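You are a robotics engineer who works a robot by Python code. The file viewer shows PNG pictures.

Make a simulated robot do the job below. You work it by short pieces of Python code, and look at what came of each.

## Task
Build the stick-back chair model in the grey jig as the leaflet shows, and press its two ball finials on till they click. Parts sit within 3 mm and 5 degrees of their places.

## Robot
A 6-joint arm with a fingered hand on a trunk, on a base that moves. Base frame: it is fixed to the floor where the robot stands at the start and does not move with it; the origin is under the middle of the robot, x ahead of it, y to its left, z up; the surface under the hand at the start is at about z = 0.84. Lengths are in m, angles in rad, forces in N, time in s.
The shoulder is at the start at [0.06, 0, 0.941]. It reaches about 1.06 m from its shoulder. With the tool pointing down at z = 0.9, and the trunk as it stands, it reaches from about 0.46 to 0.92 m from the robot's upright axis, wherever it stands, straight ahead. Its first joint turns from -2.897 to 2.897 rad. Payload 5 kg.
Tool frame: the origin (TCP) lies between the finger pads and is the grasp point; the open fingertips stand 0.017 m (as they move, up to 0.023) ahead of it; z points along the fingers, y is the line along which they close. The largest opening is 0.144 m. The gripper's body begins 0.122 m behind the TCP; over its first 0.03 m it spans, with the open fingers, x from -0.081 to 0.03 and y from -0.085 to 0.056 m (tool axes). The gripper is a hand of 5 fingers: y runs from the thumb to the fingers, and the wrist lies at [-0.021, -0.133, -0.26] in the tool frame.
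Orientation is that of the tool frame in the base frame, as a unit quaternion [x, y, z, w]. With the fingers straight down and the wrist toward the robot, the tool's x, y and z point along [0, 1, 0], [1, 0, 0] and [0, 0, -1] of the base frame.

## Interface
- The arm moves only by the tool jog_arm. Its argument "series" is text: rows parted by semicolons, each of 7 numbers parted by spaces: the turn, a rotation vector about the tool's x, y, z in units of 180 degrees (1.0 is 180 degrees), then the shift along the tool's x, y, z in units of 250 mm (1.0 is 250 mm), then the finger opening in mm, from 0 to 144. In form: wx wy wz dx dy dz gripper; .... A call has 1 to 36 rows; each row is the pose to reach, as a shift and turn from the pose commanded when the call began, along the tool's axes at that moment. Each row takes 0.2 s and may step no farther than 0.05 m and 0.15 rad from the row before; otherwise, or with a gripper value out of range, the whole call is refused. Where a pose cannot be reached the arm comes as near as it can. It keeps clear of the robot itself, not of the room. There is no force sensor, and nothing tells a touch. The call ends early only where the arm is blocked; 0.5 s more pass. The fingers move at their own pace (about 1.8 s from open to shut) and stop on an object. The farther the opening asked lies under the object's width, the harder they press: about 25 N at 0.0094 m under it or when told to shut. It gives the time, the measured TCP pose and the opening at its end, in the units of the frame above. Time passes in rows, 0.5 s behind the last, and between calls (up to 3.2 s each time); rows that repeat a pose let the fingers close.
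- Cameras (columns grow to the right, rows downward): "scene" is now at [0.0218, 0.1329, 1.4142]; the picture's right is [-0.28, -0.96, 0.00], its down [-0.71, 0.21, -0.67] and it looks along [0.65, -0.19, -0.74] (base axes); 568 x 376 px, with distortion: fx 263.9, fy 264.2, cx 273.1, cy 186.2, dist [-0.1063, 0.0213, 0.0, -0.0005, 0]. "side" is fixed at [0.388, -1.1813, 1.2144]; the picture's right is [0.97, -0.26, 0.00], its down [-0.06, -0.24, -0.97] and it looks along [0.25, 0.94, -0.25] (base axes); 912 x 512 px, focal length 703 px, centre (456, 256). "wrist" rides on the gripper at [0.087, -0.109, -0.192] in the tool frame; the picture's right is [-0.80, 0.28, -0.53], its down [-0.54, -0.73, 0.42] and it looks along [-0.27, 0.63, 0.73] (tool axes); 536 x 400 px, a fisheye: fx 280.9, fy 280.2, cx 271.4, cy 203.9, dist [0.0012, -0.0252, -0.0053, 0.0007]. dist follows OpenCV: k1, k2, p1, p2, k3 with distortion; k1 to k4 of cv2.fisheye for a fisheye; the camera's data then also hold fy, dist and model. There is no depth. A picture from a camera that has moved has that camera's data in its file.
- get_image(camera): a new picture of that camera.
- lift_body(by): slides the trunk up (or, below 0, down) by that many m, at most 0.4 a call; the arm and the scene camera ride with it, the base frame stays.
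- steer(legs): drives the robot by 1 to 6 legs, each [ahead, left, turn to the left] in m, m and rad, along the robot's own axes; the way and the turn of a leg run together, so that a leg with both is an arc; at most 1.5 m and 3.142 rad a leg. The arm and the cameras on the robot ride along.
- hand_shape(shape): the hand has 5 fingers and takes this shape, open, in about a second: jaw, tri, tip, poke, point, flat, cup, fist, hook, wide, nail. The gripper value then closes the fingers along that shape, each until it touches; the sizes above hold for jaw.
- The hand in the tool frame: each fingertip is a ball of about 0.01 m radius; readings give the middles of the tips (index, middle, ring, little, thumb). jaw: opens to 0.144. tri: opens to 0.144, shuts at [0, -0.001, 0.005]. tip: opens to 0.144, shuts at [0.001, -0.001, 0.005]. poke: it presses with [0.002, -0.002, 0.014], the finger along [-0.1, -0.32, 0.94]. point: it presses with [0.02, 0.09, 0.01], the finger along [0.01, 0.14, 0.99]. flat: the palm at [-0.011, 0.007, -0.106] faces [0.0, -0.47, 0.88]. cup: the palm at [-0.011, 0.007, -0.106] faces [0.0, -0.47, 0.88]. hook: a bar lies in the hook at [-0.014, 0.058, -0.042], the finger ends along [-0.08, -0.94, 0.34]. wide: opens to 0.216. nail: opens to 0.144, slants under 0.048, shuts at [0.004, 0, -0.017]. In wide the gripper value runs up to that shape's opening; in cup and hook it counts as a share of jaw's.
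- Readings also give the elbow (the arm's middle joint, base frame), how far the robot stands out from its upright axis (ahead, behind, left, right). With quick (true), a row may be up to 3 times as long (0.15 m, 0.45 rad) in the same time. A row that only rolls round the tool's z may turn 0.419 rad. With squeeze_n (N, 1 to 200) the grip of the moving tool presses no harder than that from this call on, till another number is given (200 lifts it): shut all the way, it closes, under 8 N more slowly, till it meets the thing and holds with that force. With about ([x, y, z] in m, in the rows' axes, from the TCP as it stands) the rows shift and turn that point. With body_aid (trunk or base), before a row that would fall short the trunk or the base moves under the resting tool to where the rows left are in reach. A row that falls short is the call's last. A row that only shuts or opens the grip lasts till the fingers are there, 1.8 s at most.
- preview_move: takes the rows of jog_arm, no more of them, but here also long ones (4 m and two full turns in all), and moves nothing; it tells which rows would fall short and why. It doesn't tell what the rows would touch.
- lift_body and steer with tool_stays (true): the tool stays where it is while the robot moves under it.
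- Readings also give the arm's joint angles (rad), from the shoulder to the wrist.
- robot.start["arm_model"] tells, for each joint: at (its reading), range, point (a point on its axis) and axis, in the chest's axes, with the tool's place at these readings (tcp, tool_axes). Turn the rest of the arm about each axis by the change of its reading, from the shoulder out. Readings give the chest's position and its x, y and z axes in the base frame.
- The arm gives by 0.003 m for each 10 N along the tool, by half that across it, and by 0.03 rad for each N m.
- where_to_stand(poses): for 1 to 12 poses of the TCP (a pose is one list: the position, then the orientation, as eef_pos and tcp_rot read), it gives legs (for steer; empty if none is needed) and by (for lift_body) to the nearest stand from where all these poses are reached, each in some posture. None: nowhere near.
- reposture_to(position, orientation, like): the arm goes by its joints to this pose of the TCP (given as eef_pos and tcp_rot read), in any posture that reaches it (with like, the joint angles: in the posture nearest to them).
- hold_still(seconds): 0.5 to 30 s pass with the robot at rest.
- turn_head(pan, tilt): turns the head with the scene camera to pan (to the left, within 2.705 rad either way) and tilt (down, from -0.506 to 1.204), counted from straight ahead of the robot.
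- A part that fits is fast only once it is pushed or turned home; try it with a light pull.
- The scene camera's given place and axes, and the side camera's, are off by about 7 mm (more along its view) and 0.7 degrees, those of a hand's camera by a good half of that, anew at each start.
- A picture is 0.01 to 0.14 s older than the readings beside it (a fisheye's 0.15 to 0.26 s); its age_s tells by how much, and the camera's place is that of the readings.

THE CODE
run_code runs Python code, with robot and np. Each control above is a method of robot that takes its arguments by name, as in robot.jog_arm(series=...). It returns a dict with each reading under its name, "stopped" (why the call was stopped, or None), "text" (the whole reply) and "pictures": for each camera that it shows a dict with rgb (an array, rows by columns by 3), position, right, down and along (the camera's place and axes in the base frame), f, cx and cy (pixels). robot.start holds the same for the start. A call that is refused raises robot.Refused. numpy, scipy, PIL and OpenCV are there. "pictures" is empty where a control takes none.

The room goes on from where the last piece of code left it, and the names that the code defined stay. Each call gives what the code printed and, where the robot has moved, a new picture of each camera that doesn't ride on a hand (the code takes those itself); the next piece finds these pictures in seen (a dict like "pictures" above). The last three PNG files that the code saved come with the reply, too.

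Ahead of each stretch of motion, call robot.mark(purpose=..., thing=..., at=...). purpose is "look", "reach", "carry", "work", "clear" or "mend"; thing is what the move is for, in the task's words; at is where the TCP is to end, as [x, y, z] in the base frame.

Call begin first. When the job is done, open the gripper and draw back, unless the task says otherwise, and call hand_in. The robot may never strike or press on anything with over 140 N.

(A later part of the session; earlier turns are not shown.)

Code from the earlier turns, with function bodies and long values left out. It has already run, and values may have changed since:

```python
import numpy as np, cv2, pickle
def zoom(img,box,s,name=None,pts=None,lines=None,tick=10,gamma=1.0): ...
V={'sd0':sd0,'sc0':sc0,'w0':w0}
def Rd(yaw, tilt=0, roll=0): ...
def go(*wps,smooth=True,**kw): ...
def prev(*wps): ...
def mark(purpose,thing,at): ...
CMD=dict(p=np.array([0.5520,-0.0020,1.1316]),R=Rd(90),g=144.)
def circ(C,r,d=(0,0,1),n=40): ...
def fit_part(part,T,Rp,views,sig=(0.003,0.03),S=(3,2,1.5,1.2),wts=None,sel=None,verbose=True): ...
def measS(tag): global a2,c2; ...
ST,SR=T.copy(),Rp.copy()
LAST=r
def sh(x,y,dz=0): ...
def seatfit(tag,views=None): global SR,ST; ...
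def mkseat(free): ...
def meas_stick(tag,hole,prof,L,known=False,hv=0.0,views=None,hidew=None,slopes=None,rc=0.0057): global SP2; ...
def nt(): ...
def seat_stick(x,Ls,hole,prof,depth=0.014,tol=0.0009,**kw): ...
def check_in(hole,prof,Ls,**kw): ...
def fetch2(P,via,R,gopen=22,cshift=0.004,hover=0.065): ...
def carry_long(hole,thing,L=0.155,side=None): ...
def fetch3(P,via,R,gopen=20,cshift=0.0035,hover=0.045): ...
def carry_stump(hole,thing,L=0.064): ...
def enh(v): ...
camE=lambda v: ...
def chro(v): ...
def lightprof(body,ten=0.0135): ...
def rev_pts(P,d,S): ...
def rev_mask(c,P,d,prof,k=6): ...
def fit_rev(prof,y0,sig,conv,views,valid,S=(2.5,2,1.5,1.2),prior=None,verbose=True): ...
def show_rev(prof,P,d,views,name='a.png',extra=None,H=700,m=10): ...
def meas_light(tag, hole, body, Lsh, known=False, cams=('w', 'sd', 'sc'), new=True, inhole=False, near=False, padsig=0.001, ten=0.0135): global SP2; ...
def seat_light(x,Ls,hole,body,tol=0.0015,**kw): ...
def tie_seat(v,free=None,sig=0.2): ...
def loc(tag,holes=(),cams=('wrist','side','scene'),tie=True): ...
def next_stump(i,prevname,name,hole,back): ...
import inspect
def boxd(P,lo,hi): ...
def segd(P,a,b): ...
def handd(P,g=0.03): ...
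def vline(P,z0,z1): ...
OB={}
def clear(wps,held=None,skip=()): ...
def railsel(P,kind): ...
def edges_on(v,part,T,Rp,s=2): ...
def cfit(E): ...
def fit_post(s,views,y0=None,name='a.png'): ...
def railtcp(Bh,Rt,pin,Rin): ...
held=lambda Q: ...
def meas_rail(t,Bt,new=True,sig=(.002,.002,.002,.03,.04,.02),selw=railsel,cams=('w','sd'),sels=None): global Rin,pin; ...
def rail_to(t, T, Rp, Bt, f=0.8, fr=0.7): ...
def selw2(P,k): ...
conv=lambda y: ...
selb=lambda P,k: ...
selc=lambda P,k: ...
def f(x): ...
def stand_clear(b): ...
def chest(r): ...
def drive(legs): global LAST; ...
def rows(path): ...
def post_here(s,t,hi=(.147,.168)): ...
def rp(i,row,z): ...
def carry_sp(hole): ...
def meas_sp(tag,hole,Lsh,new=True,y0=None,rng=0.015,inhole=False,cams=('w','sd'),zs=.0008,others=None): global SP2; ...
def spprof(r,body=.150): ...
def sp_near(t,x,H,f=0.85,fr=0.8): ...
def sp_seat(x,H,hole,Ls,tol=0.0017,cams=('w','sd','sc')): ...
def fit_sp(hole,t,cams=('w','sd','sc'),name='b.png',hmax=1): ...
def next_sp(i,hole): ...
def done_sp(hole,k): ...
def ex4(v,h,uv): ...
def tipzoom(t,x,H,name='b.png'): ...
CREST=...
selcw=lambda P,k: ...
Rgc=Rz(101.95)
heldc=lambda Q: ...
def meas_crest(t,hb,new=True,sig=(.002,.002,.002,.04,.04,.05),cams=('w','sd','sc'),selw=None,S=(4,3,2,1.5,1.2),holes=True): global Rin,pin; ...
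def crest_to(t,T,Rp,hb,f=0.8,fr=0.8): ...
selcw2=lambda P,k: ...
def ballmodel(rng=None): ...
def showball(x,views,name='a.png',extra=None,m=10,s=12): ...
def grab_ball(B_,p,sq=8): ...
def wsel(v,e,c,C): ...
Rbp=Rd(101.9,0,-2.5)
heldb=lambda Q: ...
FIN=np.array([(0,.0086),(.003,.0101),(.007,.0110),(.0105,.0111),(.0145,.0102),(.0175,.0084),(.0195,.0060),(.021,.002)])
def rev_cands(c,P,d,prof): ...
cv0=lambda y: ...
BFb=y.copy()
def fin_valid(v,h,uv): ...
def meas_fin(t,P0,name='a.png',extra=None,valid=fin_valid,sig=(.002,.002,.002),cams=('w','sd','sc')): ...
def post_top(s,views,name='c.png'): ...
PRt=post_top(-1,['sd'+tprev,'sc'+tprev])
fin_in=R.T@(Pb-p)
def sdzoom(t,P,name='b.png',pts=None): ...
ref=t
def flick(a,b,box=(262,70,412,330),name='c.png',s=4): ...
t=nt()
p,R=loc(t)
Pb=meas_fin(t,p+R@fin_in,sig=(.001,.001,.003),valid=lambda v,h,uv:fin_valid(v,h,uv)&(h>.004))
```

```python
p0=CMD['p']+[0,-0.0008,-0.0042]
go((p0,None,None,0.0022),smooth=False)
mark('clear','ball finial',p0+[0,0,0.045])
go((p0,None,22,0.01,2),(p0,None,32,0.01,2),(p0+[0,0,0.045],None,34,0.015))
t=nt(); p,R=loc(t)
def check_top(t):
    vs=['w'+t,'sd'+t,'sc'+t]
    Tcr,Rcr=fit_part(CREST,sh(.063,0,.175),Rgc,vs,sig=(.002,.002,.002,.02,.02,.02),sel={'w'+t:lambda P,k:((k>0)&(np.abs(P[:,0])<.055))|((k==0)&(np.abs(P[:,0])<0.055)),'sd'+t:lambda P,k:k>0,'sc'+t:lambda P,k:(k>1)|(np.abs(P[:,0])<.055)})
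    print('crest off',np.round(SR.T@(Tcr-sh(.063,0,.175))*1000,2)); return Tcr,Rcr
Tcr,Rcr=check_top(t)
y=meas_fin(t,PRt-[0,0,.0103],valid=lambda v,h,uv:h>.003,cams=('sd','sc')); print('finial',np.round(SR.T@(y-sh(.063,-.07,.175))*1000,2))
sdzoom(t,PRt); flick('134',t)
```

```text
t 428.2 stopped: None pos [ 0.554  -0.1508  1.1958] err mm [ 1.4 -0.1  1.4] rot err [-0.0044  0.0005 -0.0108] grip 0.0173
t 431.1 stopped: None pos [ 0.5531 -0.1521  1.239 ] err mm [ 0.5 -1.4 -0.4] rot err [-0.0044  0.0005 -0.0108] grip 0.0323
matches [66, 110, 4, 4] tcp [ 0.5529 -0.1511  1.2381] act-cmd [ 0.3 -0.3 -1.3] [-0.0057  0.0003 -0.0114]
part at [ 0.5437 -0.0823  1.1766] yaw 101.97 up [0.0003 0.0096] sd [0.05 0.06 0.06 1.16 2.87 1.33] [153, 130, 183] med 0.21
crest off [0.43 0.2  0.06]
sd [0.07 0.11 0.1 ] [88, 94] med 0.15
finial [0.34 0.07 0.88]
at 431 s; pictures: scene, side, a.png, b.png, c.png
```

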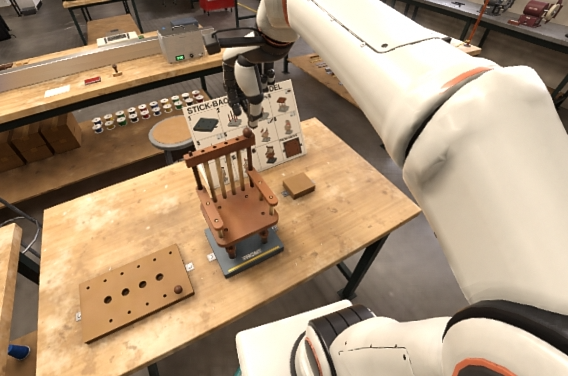

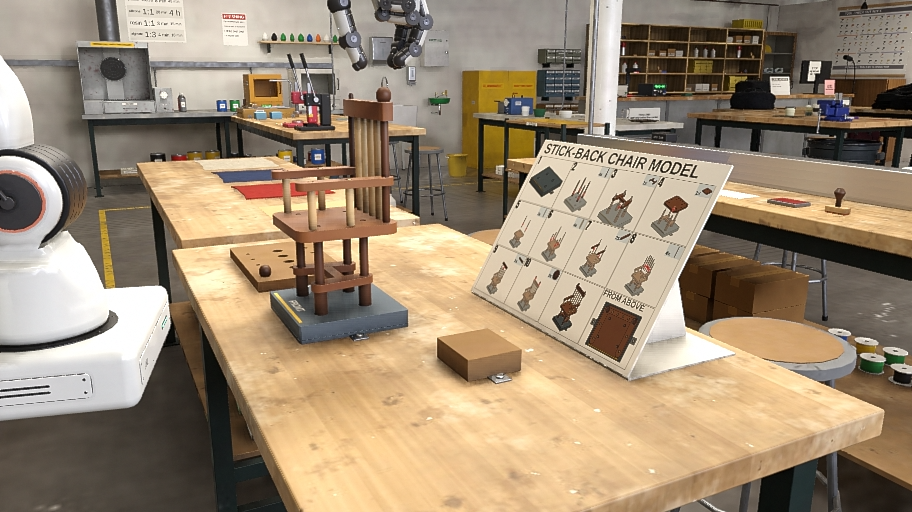

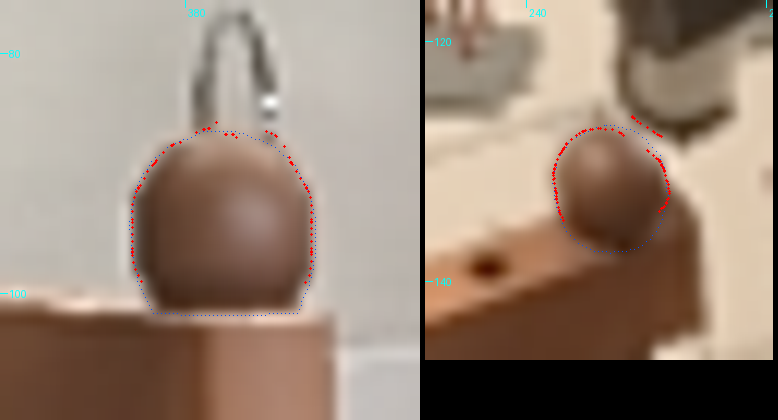

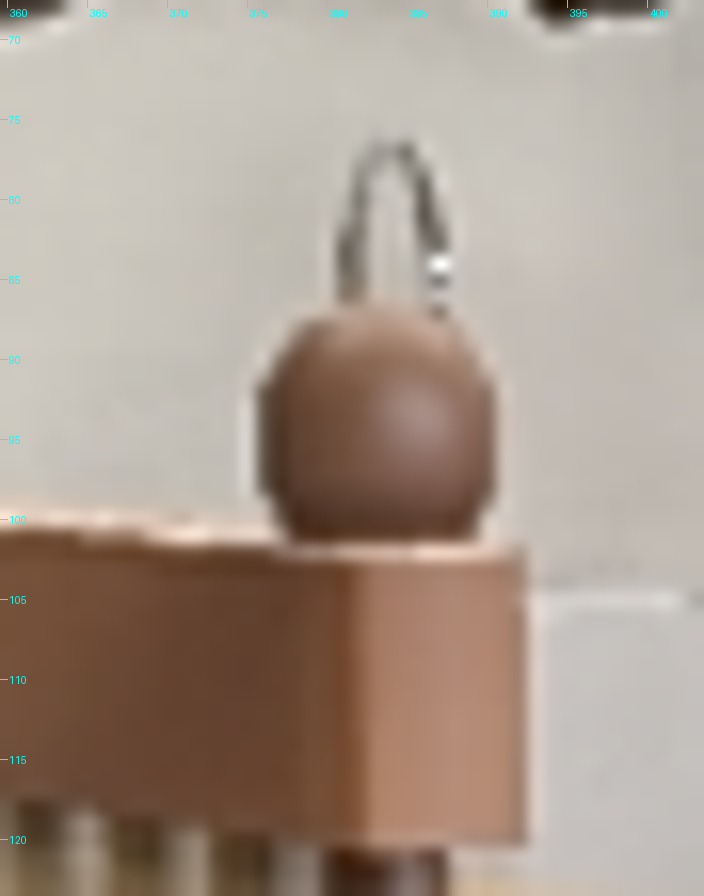

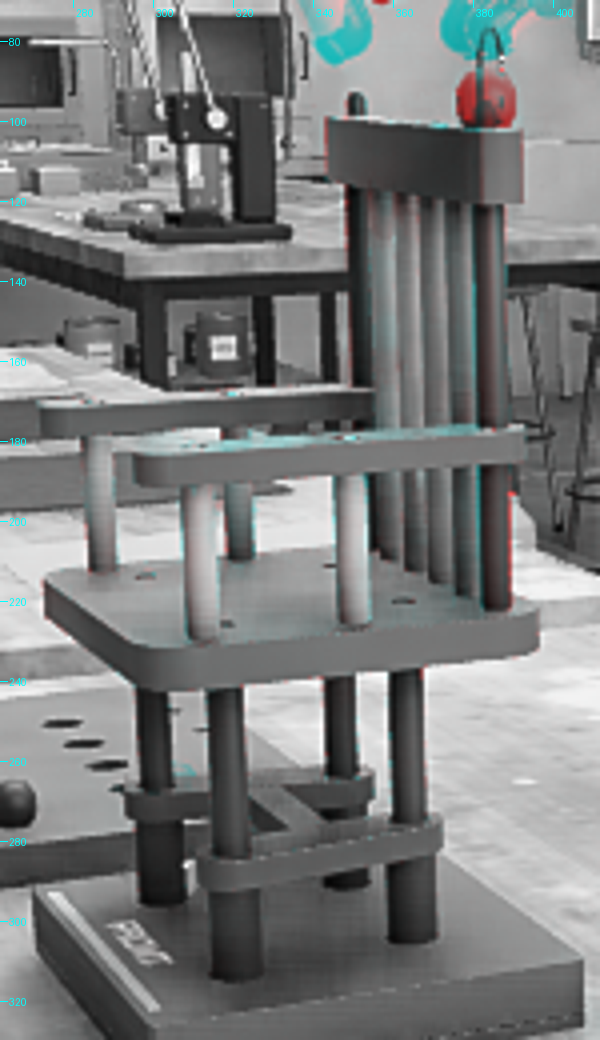

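```python
tR=t
PLt=post_top(1,['w'+t,'sd'+t,'sc'+t]); print(PLt)
OB['finR']=vline(PRt,1.17,1.203)
BF=np.r_[BFb[:2],.8688]
Rbf=Rd(72,0,-2.5); e=Rbf[:,1]*[1,1,0]
gF=np.r_[BF[:2],.8775]-e*.0037+[-.003,.0005,0]
w=[(sh(.05,.04,.236),Rd(97),34,0.04),(sh(-.01,.175,.19),Rd(84),36,0.04),(gF+[0,0.003,.10],Rbf,36,0.04),(gF+[0,0,.028],Rbf,36,0.02)]
clear(w+[(gF,Rbf,36,0.01)]); prev(*(w+[(gF,Rbf,36,0.01)]))
```

```text
sd [1.07 1.64 0.13 0.2  0.16] [89, 148, 91] med 0.24
[ 0.5284 -0.0145  1.1873]
22 rows; clearance mm {'post1': (3, 5), 'finR': (10, 1), 'crest': (13, 6), 'seatL': (27, 18), 'post-1': (27, 1), 'railL': (29, 12)}
22 every row is in reach
fingertips at the last pose, as now bent (base frame): [[0.402, 0.111, 0.873], [0.394, 0.088, 0.874], [0.349, 0.079, 0.956], [0.341, 0.064, 0.965], [0.346, 0.117, 0.871]]
at 431 s; pictures: scene, side, c.png
```

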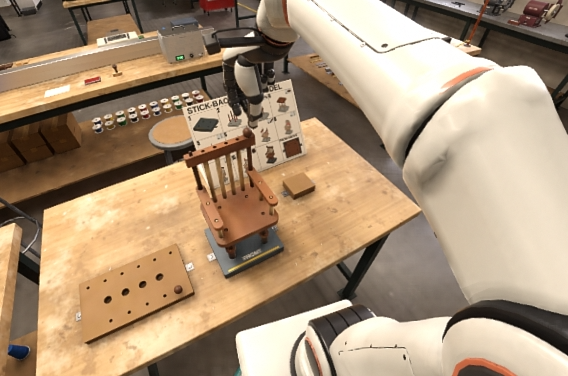

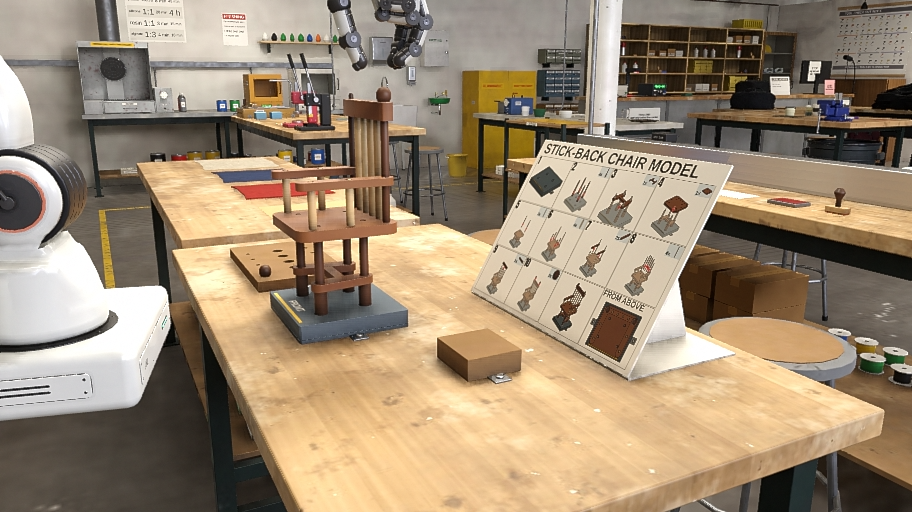

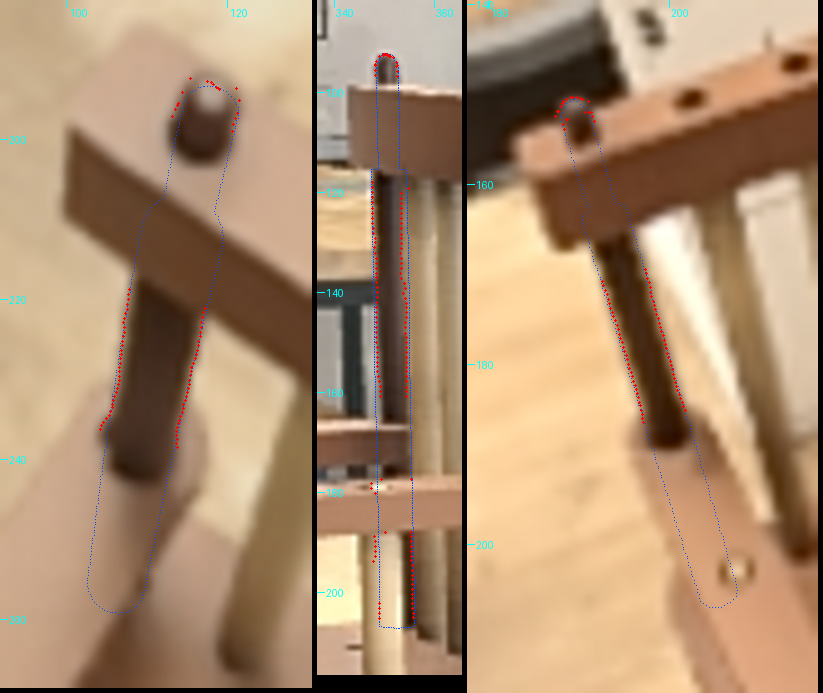

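```python
w=[(sh(.045,.06,.24),Rd(97),34,0.04),(sh(-.02,.185,.205),Rd(84),36,0.04),(gF+[0,0.004,.10],Rbf,36,0.04),(gF+[0,0,.028],Rbf,36,0.02)]
clear(w+[(gF,Rbf,36,0.01)])
mark('reach','ball finial',gF)
go(*w)
t=nt(); p,R=loc(t)
y,sc=fit_rev(FIN,BFb,[.001,.001,.0002],cv0,['w'+t],lambda v,h,uv:uv[:,1]<uv[:,1].mean()+4,S=(2,1.5,1.2)); print(y,BFb)
assert np.linalg.norm(y-BFb)<0.002
exec(inspect.getsource(grab_ball).replace("-e*.002;","-e*.0037;"))
p,R=grab_ball(np.r_[(y[:2]+BF[:2])/2,.8688],p)
sdzoom(str(int(t)),BF)
```

```text
23 rows; clearance mm {'finR': (10, 0), 'post1': (16, 6), 'crest': (27, 7), 'seatL': (27, 19), 'post-1': (27, 0), 'railL': (33, 13)}
t 435.6 stopped: None pos [0.3712 0.1099 0.9061] err mm [1.5 1.9 0.6] rot err [-0.0018 -0.0019 -0.0085] grip 0.0332
matches [78, 56] tcp [0.372  0.1092 0.9048] act-cmd [ 2.3  1.2 -0.7] [-0.0001 -0.0036 -0.0061]
sd [0.18 0.14 0.2 ] [57] med 0.10
[0.3759 0.1067 0.86  ] [0.3762 0.1063 0.86  ]
t 437.1 stopped: None pos [0.3717 0.1063 0.8765] err mm [ 1.5 -0.5  0.6] rot err [-0.0006 -0.0036 -0.0084] grip 0.0296
matches [72] tcp [0.3712 0.107  0.8756] act-cmd [ 1.   0.3 -0.4] [ 0.0004 -0.0046 -0.0065]
ball in tool [0.0011 0.0045 0.007 ] [[0.012, 0.0244, 0.0061], [-0.0119, 0.0247, 0.0059], [-0.0351, -0.01, -0.079], [-0.0515, -0.0121, -0.0885], [-0.0006, -0.025, 0.0039]]
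t 438.8 stopped: None pos [0.3726 0.1089 0.8754] err mm [ 1.4  1.7 -0.6] rot err [ 0.001  -0.0024 -0.0068] grip 0.021
matches [71] tcp [0.3718 0.109  0.8743] act-cmd [ 0.6  1.8 -1.7] [ 0.0006 -0.0032 -0.0065]
ball in tool [-0.001   0.0046  0.0057] [[0.0116, 0.0178, 0.0048], [-0.0123, 0.0175, 0.0039], [-0.035, -0.0089, -0.0906], [-0.0499, -0.009, -0.0973], [0.0003, -0.0172, 0.0028]]
at 439 s; pictures: scene, side, a.png, b.png
```

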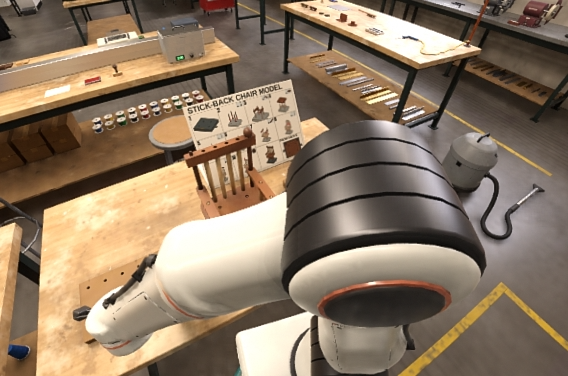

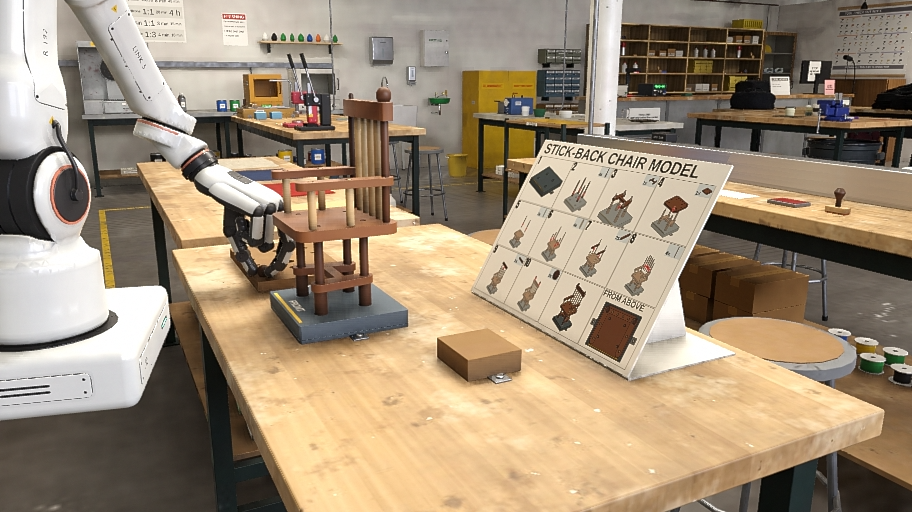

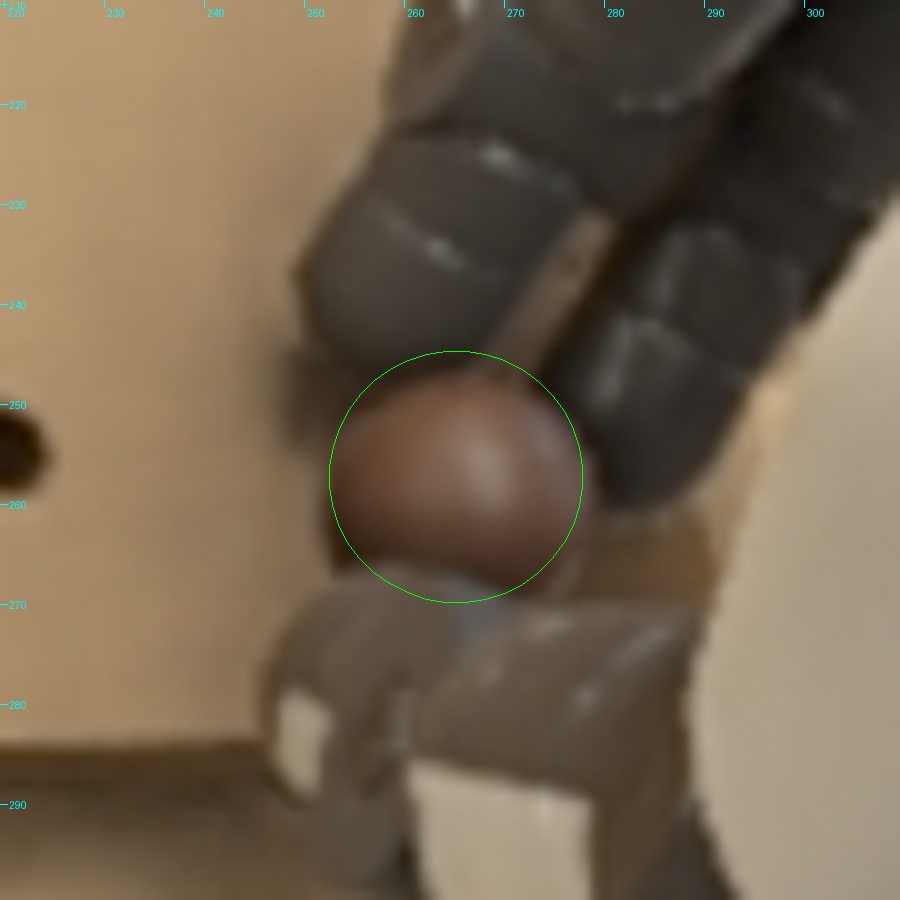

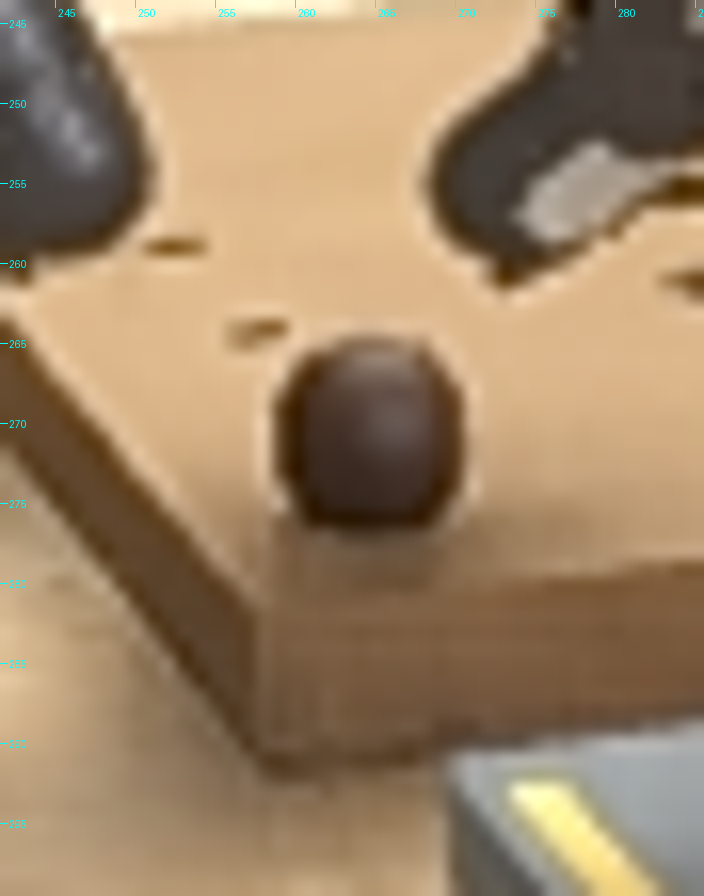

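```python
p0=CMD['p'].copy()
mark('carry','ball finial',sh(.063,.07,.192))
fin_in=np.array([0,.0025,.0168])
ph=PLt+[0,0,.009]-Rbp@fin_in+[-.001,.0012,0]
bin_=fin_in-[0,0,.0105]
w=[(p0+[0,0,0.012],None,None,0.005),(p0+[0,0.004,0.08],None,None,0.02),((.40,.115,1.12),Rd(82,0,-2.5),None,0.035),(sh(.02,.165,.226),Rd(95,0,-2.5),None,0.035),(ph+[0,0.004,.022],Rbp,None,0.03),(ph,Rbp,None,0.008)]
clear(w,heldb); go(*w)
t=nt(); p,R=loc(t); print(LAST['fingertips'])
Pb=meas_fin(t,p+R@fin_in,extra=[circ(PLt,.0035)]); print('offset',np.round(SR.T@(Pb-PLt)*1000,2),'in tool',R.T@(Pb-p))
sdzoom(t,PLt,pts=[PLt,Pb])
```

```text
25 rows; clearance mm {'post1': (1, 24), 'hpost1': (3, 24), 'crest': (15, 24), 'hcrest': (18, 24), 'spc3': (22, 24), 'seatL': (26, 2)}
t 444.3 stopped: None pos [ 0.5242 -0.0134  1.2125] err mm [-0.   0.6 -0.5] rot err [ 0.0012  0.0011 -0.0079] grip 0.0145
matches [86, 106, 2, 4] tcp [ 0.5248 -0.0135  1.2115] act-cmd [ 0.6  0.5 -1.5] [ 0.0004 -0.0002 -0.0107]
[[0.0121, 0.0159, 0.0053], [-0.0117, 0.0171, 0.005], [-0.0356, -0.0061, -0.0934], [-0.0513, -0.008, -0.0998], [-0.0002, -0.0182, 0.0039]]
sd [0.12 0.07 0.09] [53, 56, 45] med 0.21
offset [-1.62  0.01  8.25] in tool [-0.0017  0.001   0.016 ]
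at 444 s; pictures: scene, side, a.png, b.png
```

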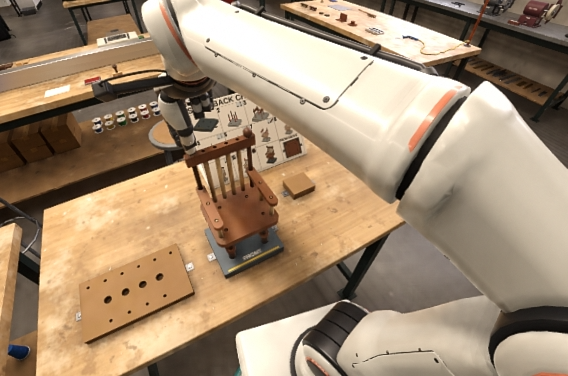

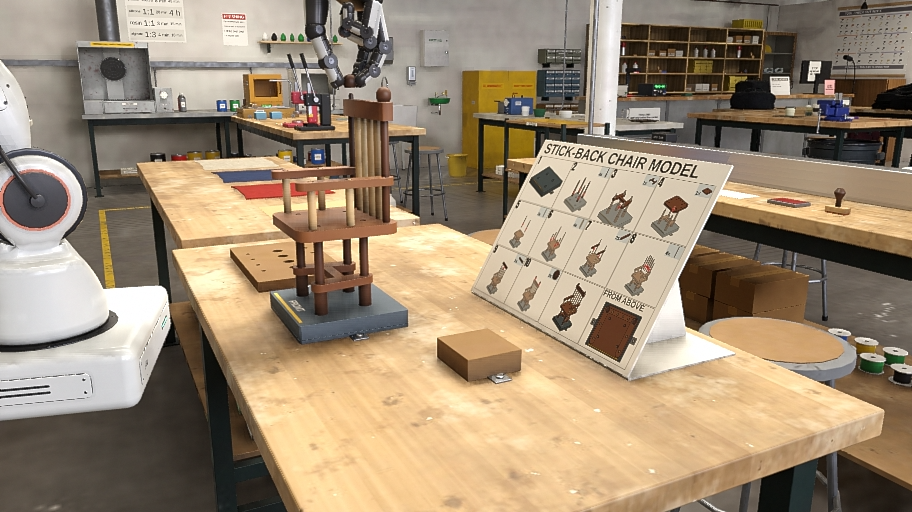

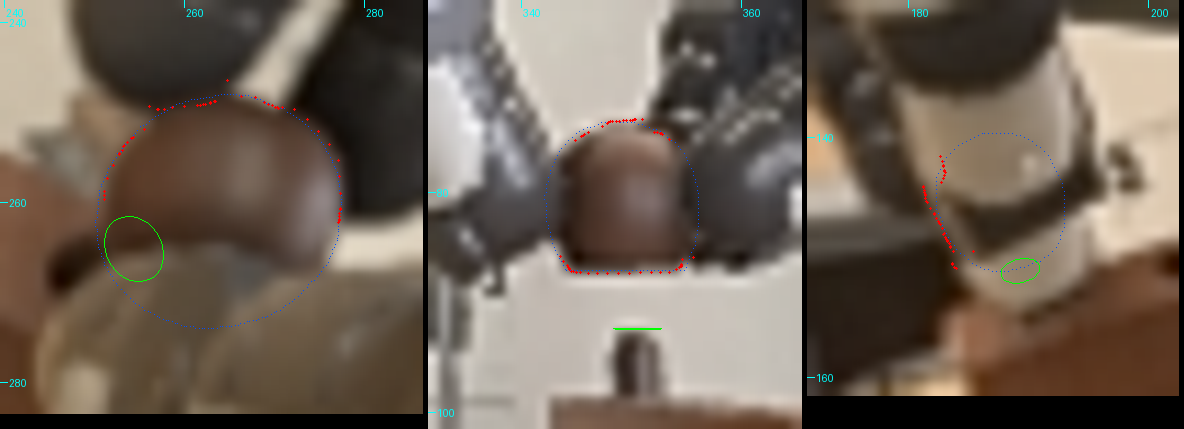

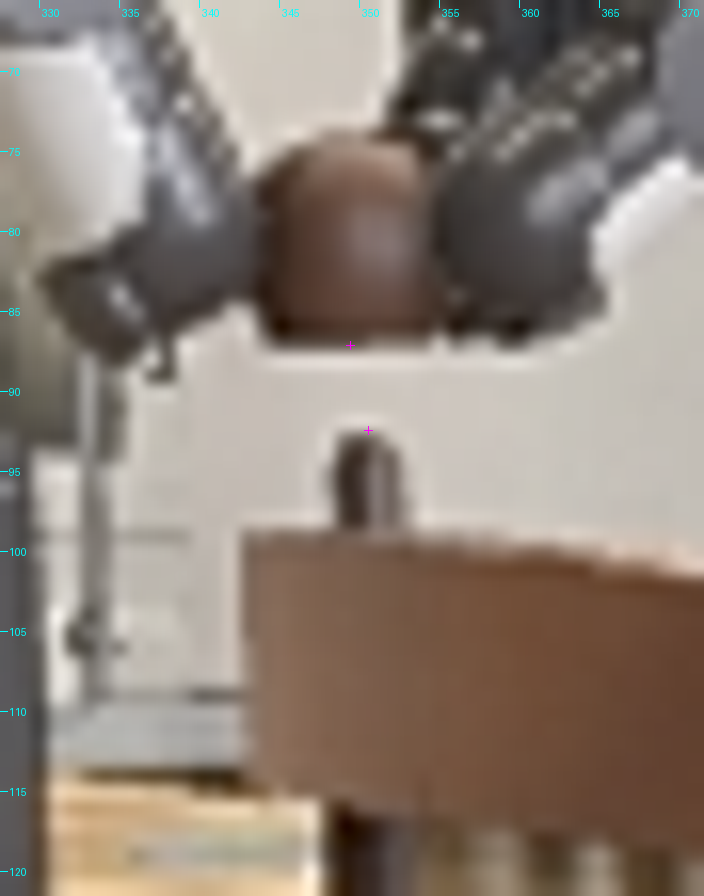

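```python
Pb=meas_fin(t,Pb,cams=('w','sd')); er=SR.T@(Pb-PLt); print('offset',np.round(er*1000,2),'in tool',R.T@(Pb-p)); fin_in=R.T@(Pb-p)
go((CMD['p']+SR@[-er[0]*.8,-er[1]*.7,-er[2]+.0022],None,None,0.003),smooth=False)
t=nt(); p,R=loc(t); print(LAST['fingertips'])
Pb=meas_fin(t,p+R@fin_in,extra=[circ(PLt,.0035)],sig=(.001,.001,.001),cams=('w','sd')); print('offset',np.round(SR.T@(Pb-PLt)*1000,2),'from hand',np.round(SR.T@(p+R@fin_in-PLt)*1000,2))
sdzoom(t,PLt,pts=[PLt,Pb])
```

```text
sd [0.12 0.08 0.09] [51, 57] med 0.18
offset [-1.57 -0.2   8.2 ] in tool [-0.0019  0.0011  0.0161]
t 445.4 stopped: None pos [ 0.5279 -0.0141  1.2062] err mm [ 2.5 -0.5 -0.8] rot err [-0.0016  0.0008 -0.008 ] grip 0.0146
matches [86, 109, 2, 4] tcp [ 0.5269 -0.0133  1.2061] act-cmd [ 1.5  0.3 -0.9] [ 0.0004  0.     -0.0108]
[[0.0121, 0.0159, 0.0053], [-0.0117, 0.0171, 0.005], [-0.0356, -0.0061, -0.0934], [-0.0513, -0.008, -0.0998], [-0.0002, -0.0182, 0.0039]]
sd [0.12 0.08 0.09] [53, 58] med 0.23
offset [ 0.54 -0.38  2.91] from hand [ 0.53 -0.48  2.81]
at 445 s; pictures: scene, side, a.png, b.png
```

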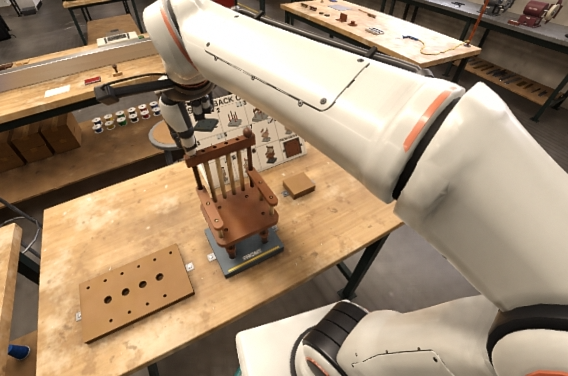

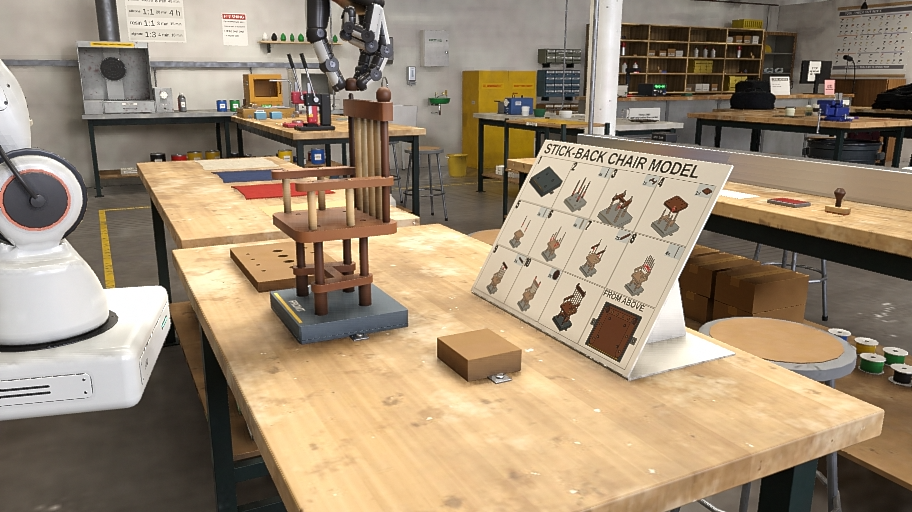

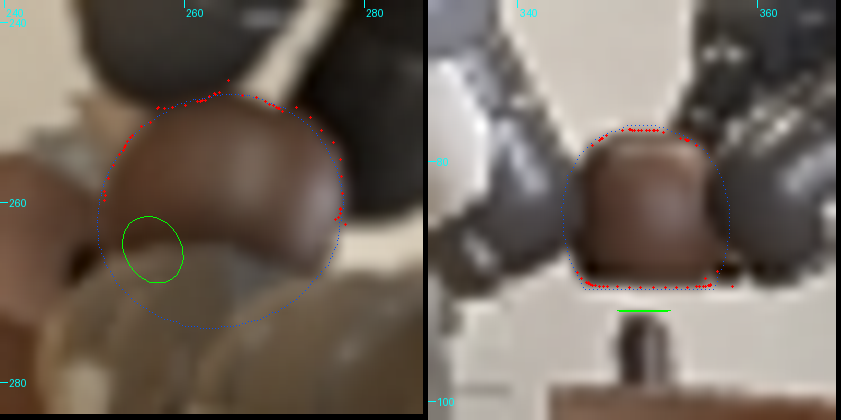

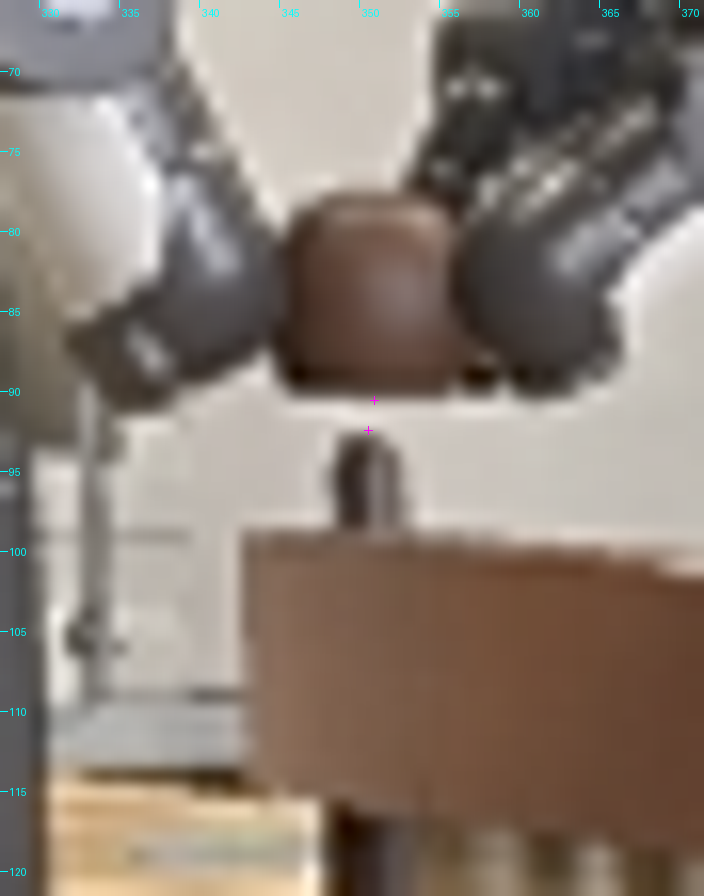

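```python
mark('work','ball finial',CMD['p']+[0,0,-0.015])
go((CMD['p']+SR@[-.0003,.0002,-0.012],None,None,0.003),smooth=False)
t=nt(); p,R=loc(t); ref=t
vf=lambda v,h,uv:fin_valid(v,h,uv)&(h>.004)
Pb=meas_fin(t,p+R@fin_in,sig=(.001,.001,.003),valid=vf,cams=('w','sd')); er=SR.T@(Pb-PLt); print('offset',np.round(er*1000,2),'from hand',np.round(SR.T@(p+R@fin_in-PLt)*1000,2))
sdzoom(t,PLt,'c.png')
if er[2]<-0.006 and np.hypot(*er[:2])<0.003:
    go((CMD['p']+[0,0,-0.0065],None,None,0.0017),smooth=False,squeeze_n=15)
    t=nt(); p,R=loc(t); print(LAST['fingertips'])
    Pb=meas_fin(t,p+R@fin_in,sig=(.001,.001,.003),valid=vf,cams=('w','sd')); print('offset',np.round(SR.T@(Pb-PLt)*1000,2),'from hand',np.round(SR.T@(p+R@fin_in-PLt)*1000,2))
    sdzoom(t,PLt); flick(tR,t,name='a.png')
```

```text
t 446.7 stopped: None pos [ 0.5265 -0.0137  1.1948] err mm [ 1.4 -0.3 -0.2] rot err [-0.0016  0.0008 -0.008 ] grip 0.0147
matches [83, 108, 2, 4] tcp [ 0.5263 -0.0134  1.1954] act-cmd [ 1.2 -0.   0.4] [-0.0004 -0.0009 -0.0108]
sd [0.14 0.12 0.12] [41, 25] med 0.11
offset [ 0.3  -0.61 -8.49] from hand [-0.09 -0.5  -7.87]
t 447.6 stopped: None pos [ 0.5279 -0.0127  1.1924] err mm [2.8 0.7 3.9] rot err [ 0.0005 -0.0061 -0.008 ] grip 0.0143
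matches [85, 106, 2, 3] tcp [ 0.527  -0.0135  1.1911] act-cmd [ 1.9 -0.   2.6] [ 0.001  -0.0053 -0.0105]
[[0.0121, 0.0153, 0.0049], [-0.0134, 0.0174, 0.0054], [-0.0365, -0.0062, -0.0925], [-0.0513, -0.008, -0.0998], [-0.0005, -0.0161, 0.0024]]
sd [0.14 0.11 0.13] [47, 25] med 0.20
offset [  1.37  -0.9  -10.98] from hand [  0.71  -0.69 -12.19]
at 448 s; pictures: scene, side, c.png, b.png, a.png
```

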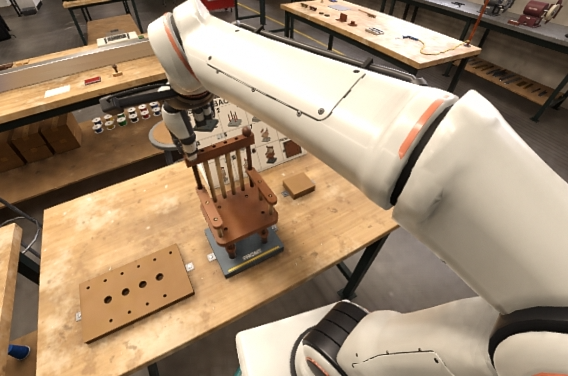

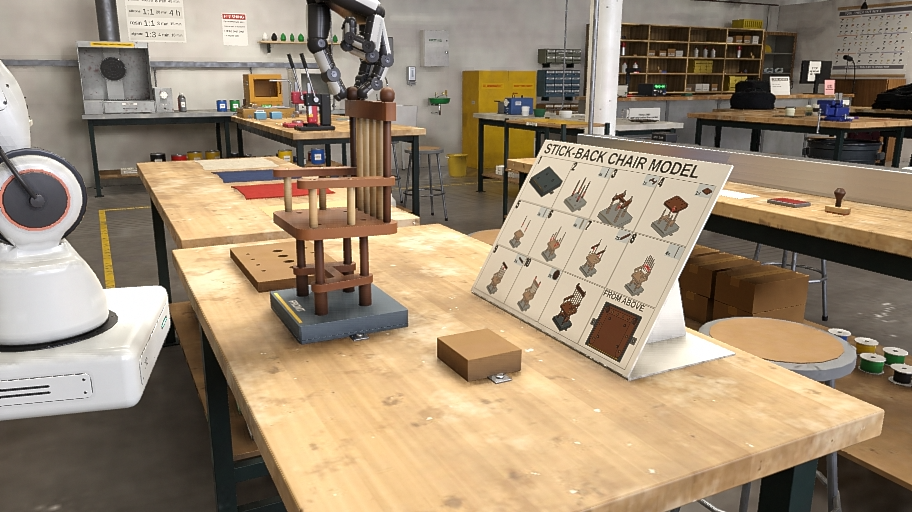

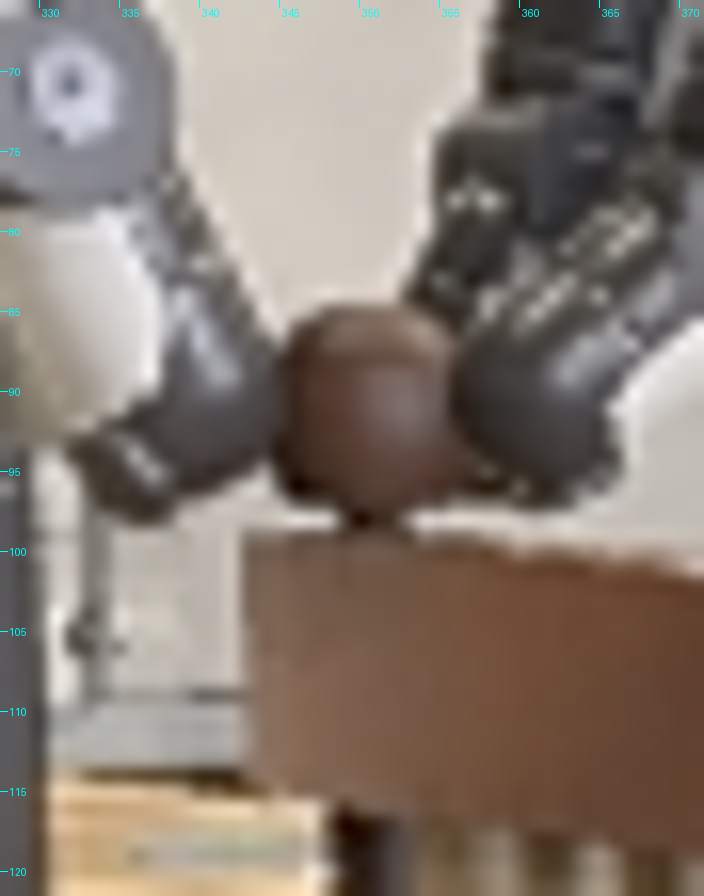

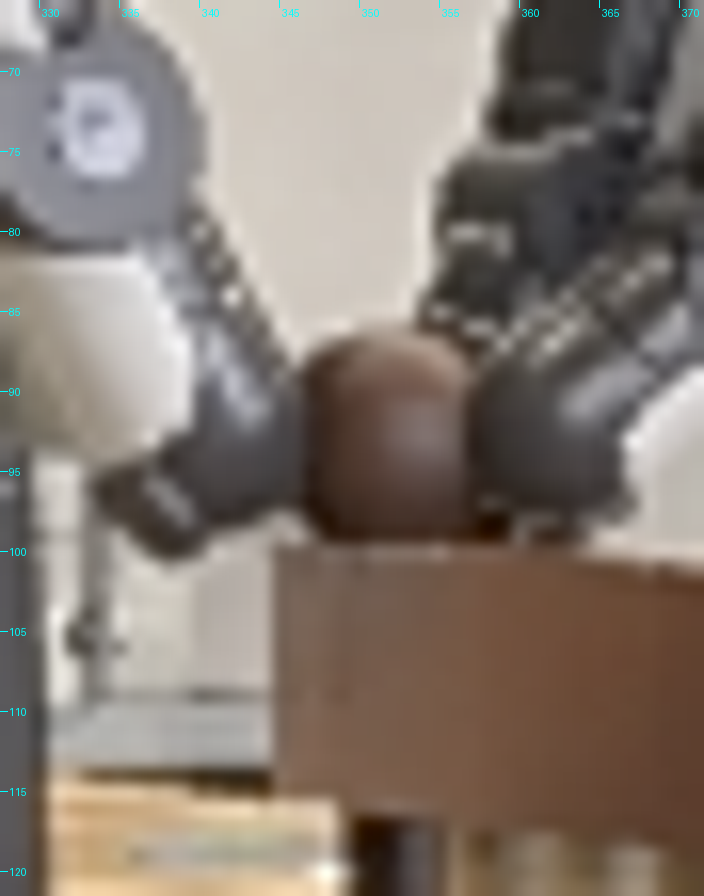

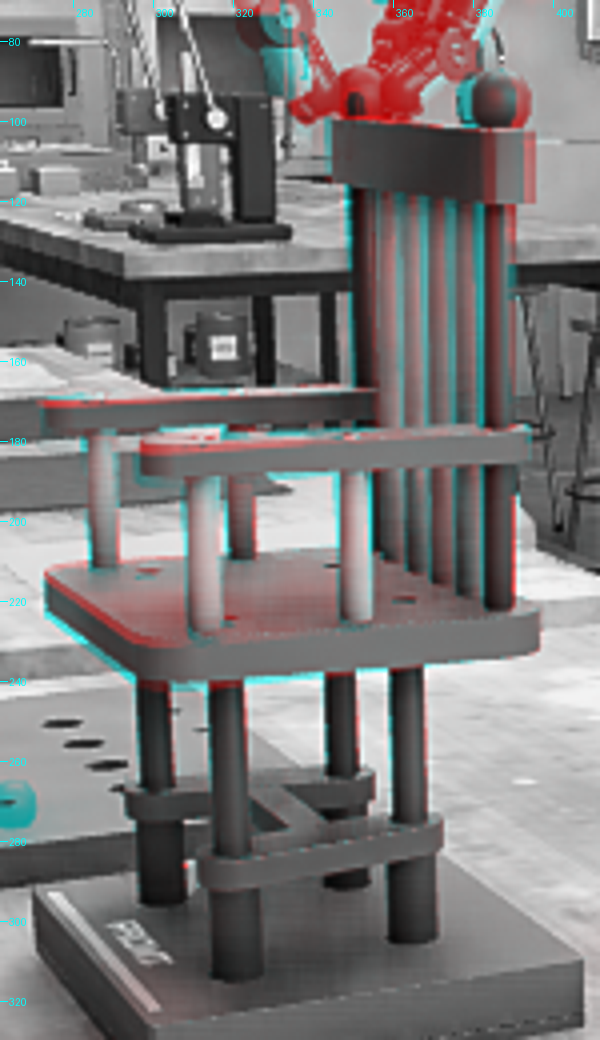

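```python
go((CMD['p']+[-0.0003,0,0.009],None,None,0.0025),smooth=False,squeeze_n=10)
t=nt(); p,R=loc(t); print(LAST['fingertips'])
Pb=meas_fin(t,p+R@fin_in,sig=(.001,.001,.003),valid=vf,cams=('w','sd')); print('offset',np.round(SR.T@(Pb-PLt)*1000,2),'from hand',np.round(SR.T@(p+R@fin_in-PLt)*1000,2))
sdzoom(t,PLt); flick(tR,t)
```

```text
t 448.7 stopped: None pos [ 0.5264 -0.0133  1.1965] err mm [ 1.6  0.1 -1. ] rot err [-0.0028 -0.0008 -0.0093] grip 0.0148
matches [85, 106, 2, 4] tcp [ 0.5265 -0.0129  1.1952] act-cmd [ 1.7  0.5 -2.3] [-0.001   0.0001 -0.0112]
[[0.0121, 0.0153, 0.0049], [-0.0134, 0.0174, 0.0054], [-0.0365, -0.0062, -0.0925], [-0.0513, -0.008, -0.0998], [0.0001, -0.0171, 0.0037]]
sd [0.13 0.11 0.11] [41, 26] med 0.13
offset [ 0.43 -0.56 -7.22] from hand [ 0.18 -0.04 -8.08]
at 449 s; pictures: scene, side, a.png, b.png, c.png
```

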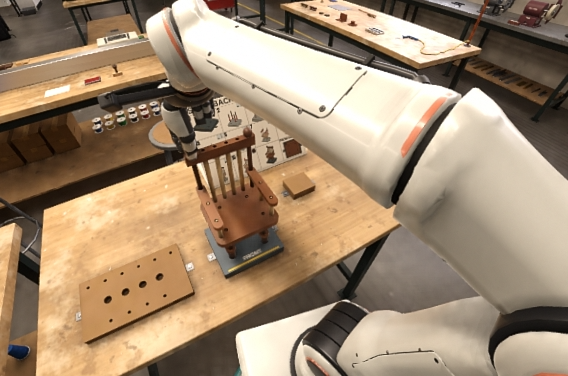

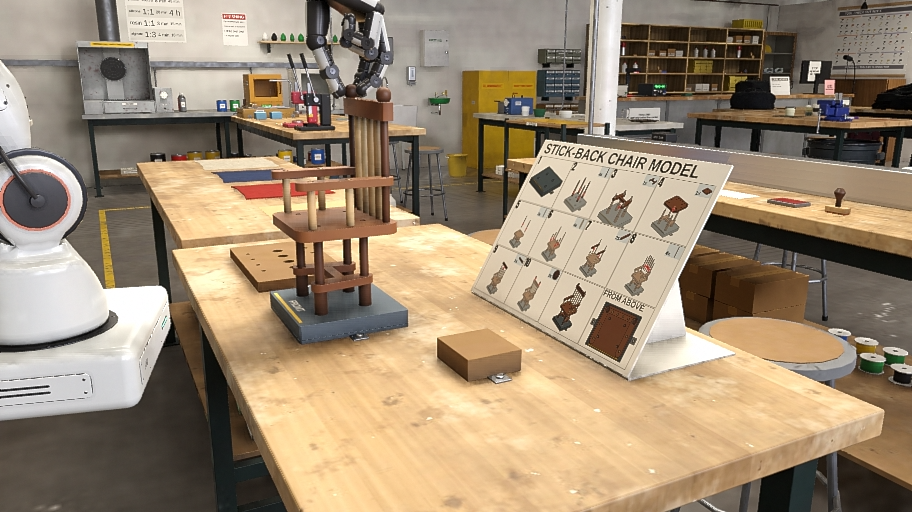

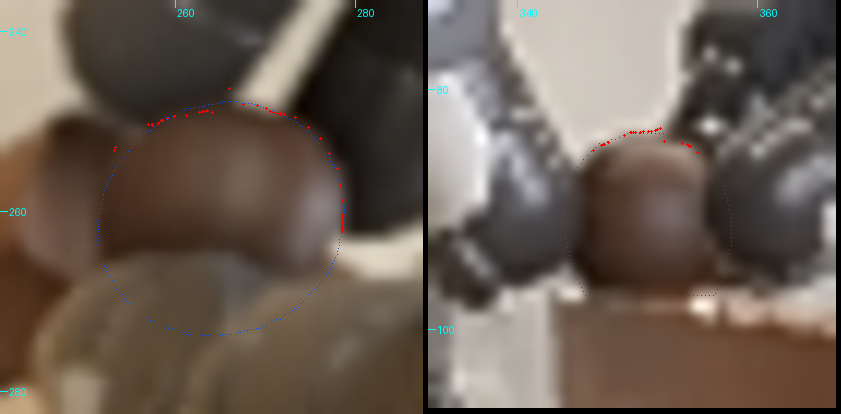

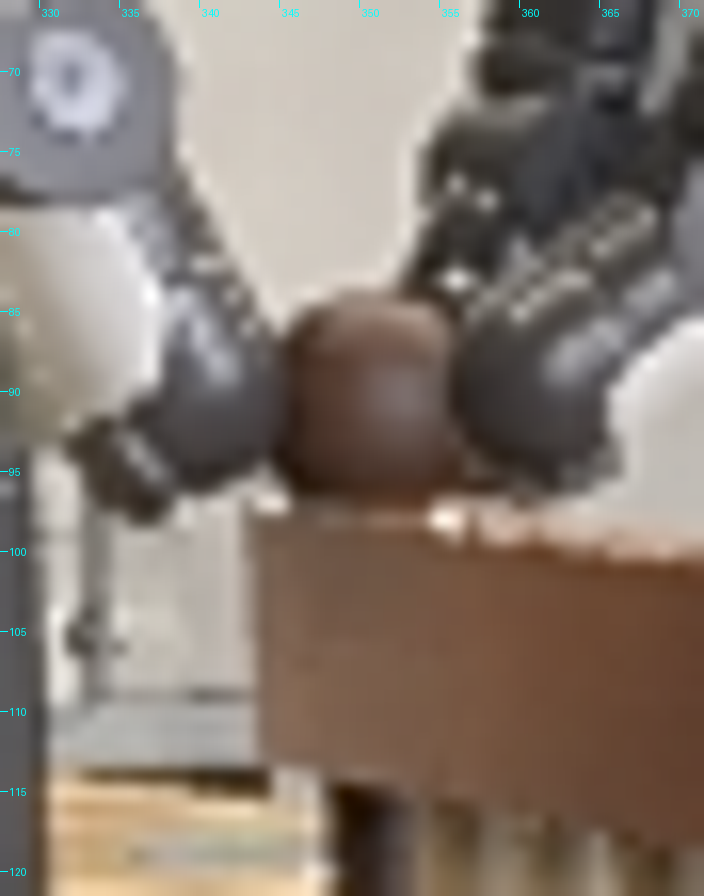

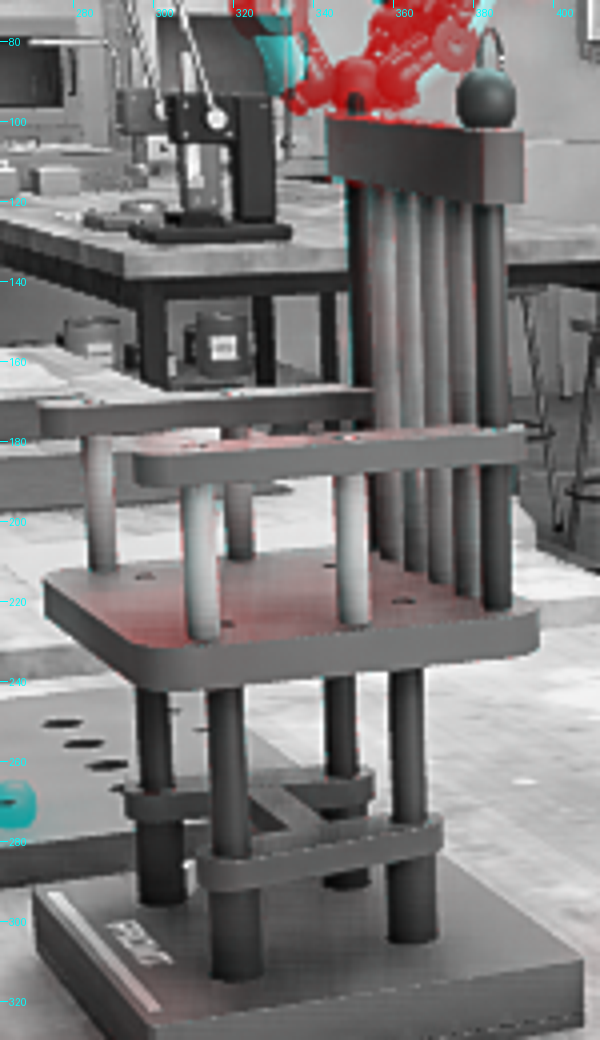

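```python
p0=CMD['p']+[0,0,-0.004]
go((p0,None,None,0.0022),smooth=False)
pe=sh(-.03,.12,.29)
mark('clear','ball finial',pe)
w=[(p0,None,22,0.01,2),(p0,None,34,0.01,2),(p0+[0,0,0.045],None,40,0.015),(pe,Rd(92),70,0.03)]
go(*w)
t=nt(); p,R=loc(t)
Tcr,Rcr=check_top(t)
for s,Pt in ((1,PLt),(-1,PRt)):
    y=meas_fin(t,Pt-[0,0,.0103],valid=lambda v,h,uv:h>.003,cams=('sd','sc'),name='x.png'); print('finial',s,np.round(SR.T@(y-sh(.063,.07*s,.175))*1000,2))
zoom(V['sd'+t]['rgb'],(262,75,417,345),5,'a.png',tick=20)
zoom(V['sc'+t]['rgb'],(170,115,310,290),6,'b.png',tick=20)
flick('134',t)
```

```text
t 449.6 stopped: None pos [ 0.5271 -0.0134  1.1939] err mm [2.3 0.  0.4] rot err [-0.     -0.0004 -0.0108] grip 0.0153
t 453.2 stopped: None pos [0.43   0.0152 1.2917] err mm [ 2.3 -0.1 -0.2] rot err [-0.0013 -0.0043 -0.0038] grip 0.0689
matches [103, 110, 0, 4] tcp [0.4322 0.0151 1.2906] act-cmd [ 4.5 -0.3 -1.3] [ 0.0027 -0.0062 -0.0036]
part at [ 0.5453 -0.0829  1.1766] yaw 101.33 up [0.0176 0.0132] sd [0.1  0.12 0.06 1.35 4.57 2.49] [86, 138, 183] med 0.24
crest off [ 1.85 -0.64  0.04]
sd [0.08 0.12 0.1 ] [94, 92] med 0.18
finial 1 [-0.16 -0.75  0.71]
sd [0.07 0.11 0.09] [89, 96] med 0.15
finial -1 [0.24 0.06 0.99]
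at 453 s; pictures: scene, side, a.png, b.png, c.png
```

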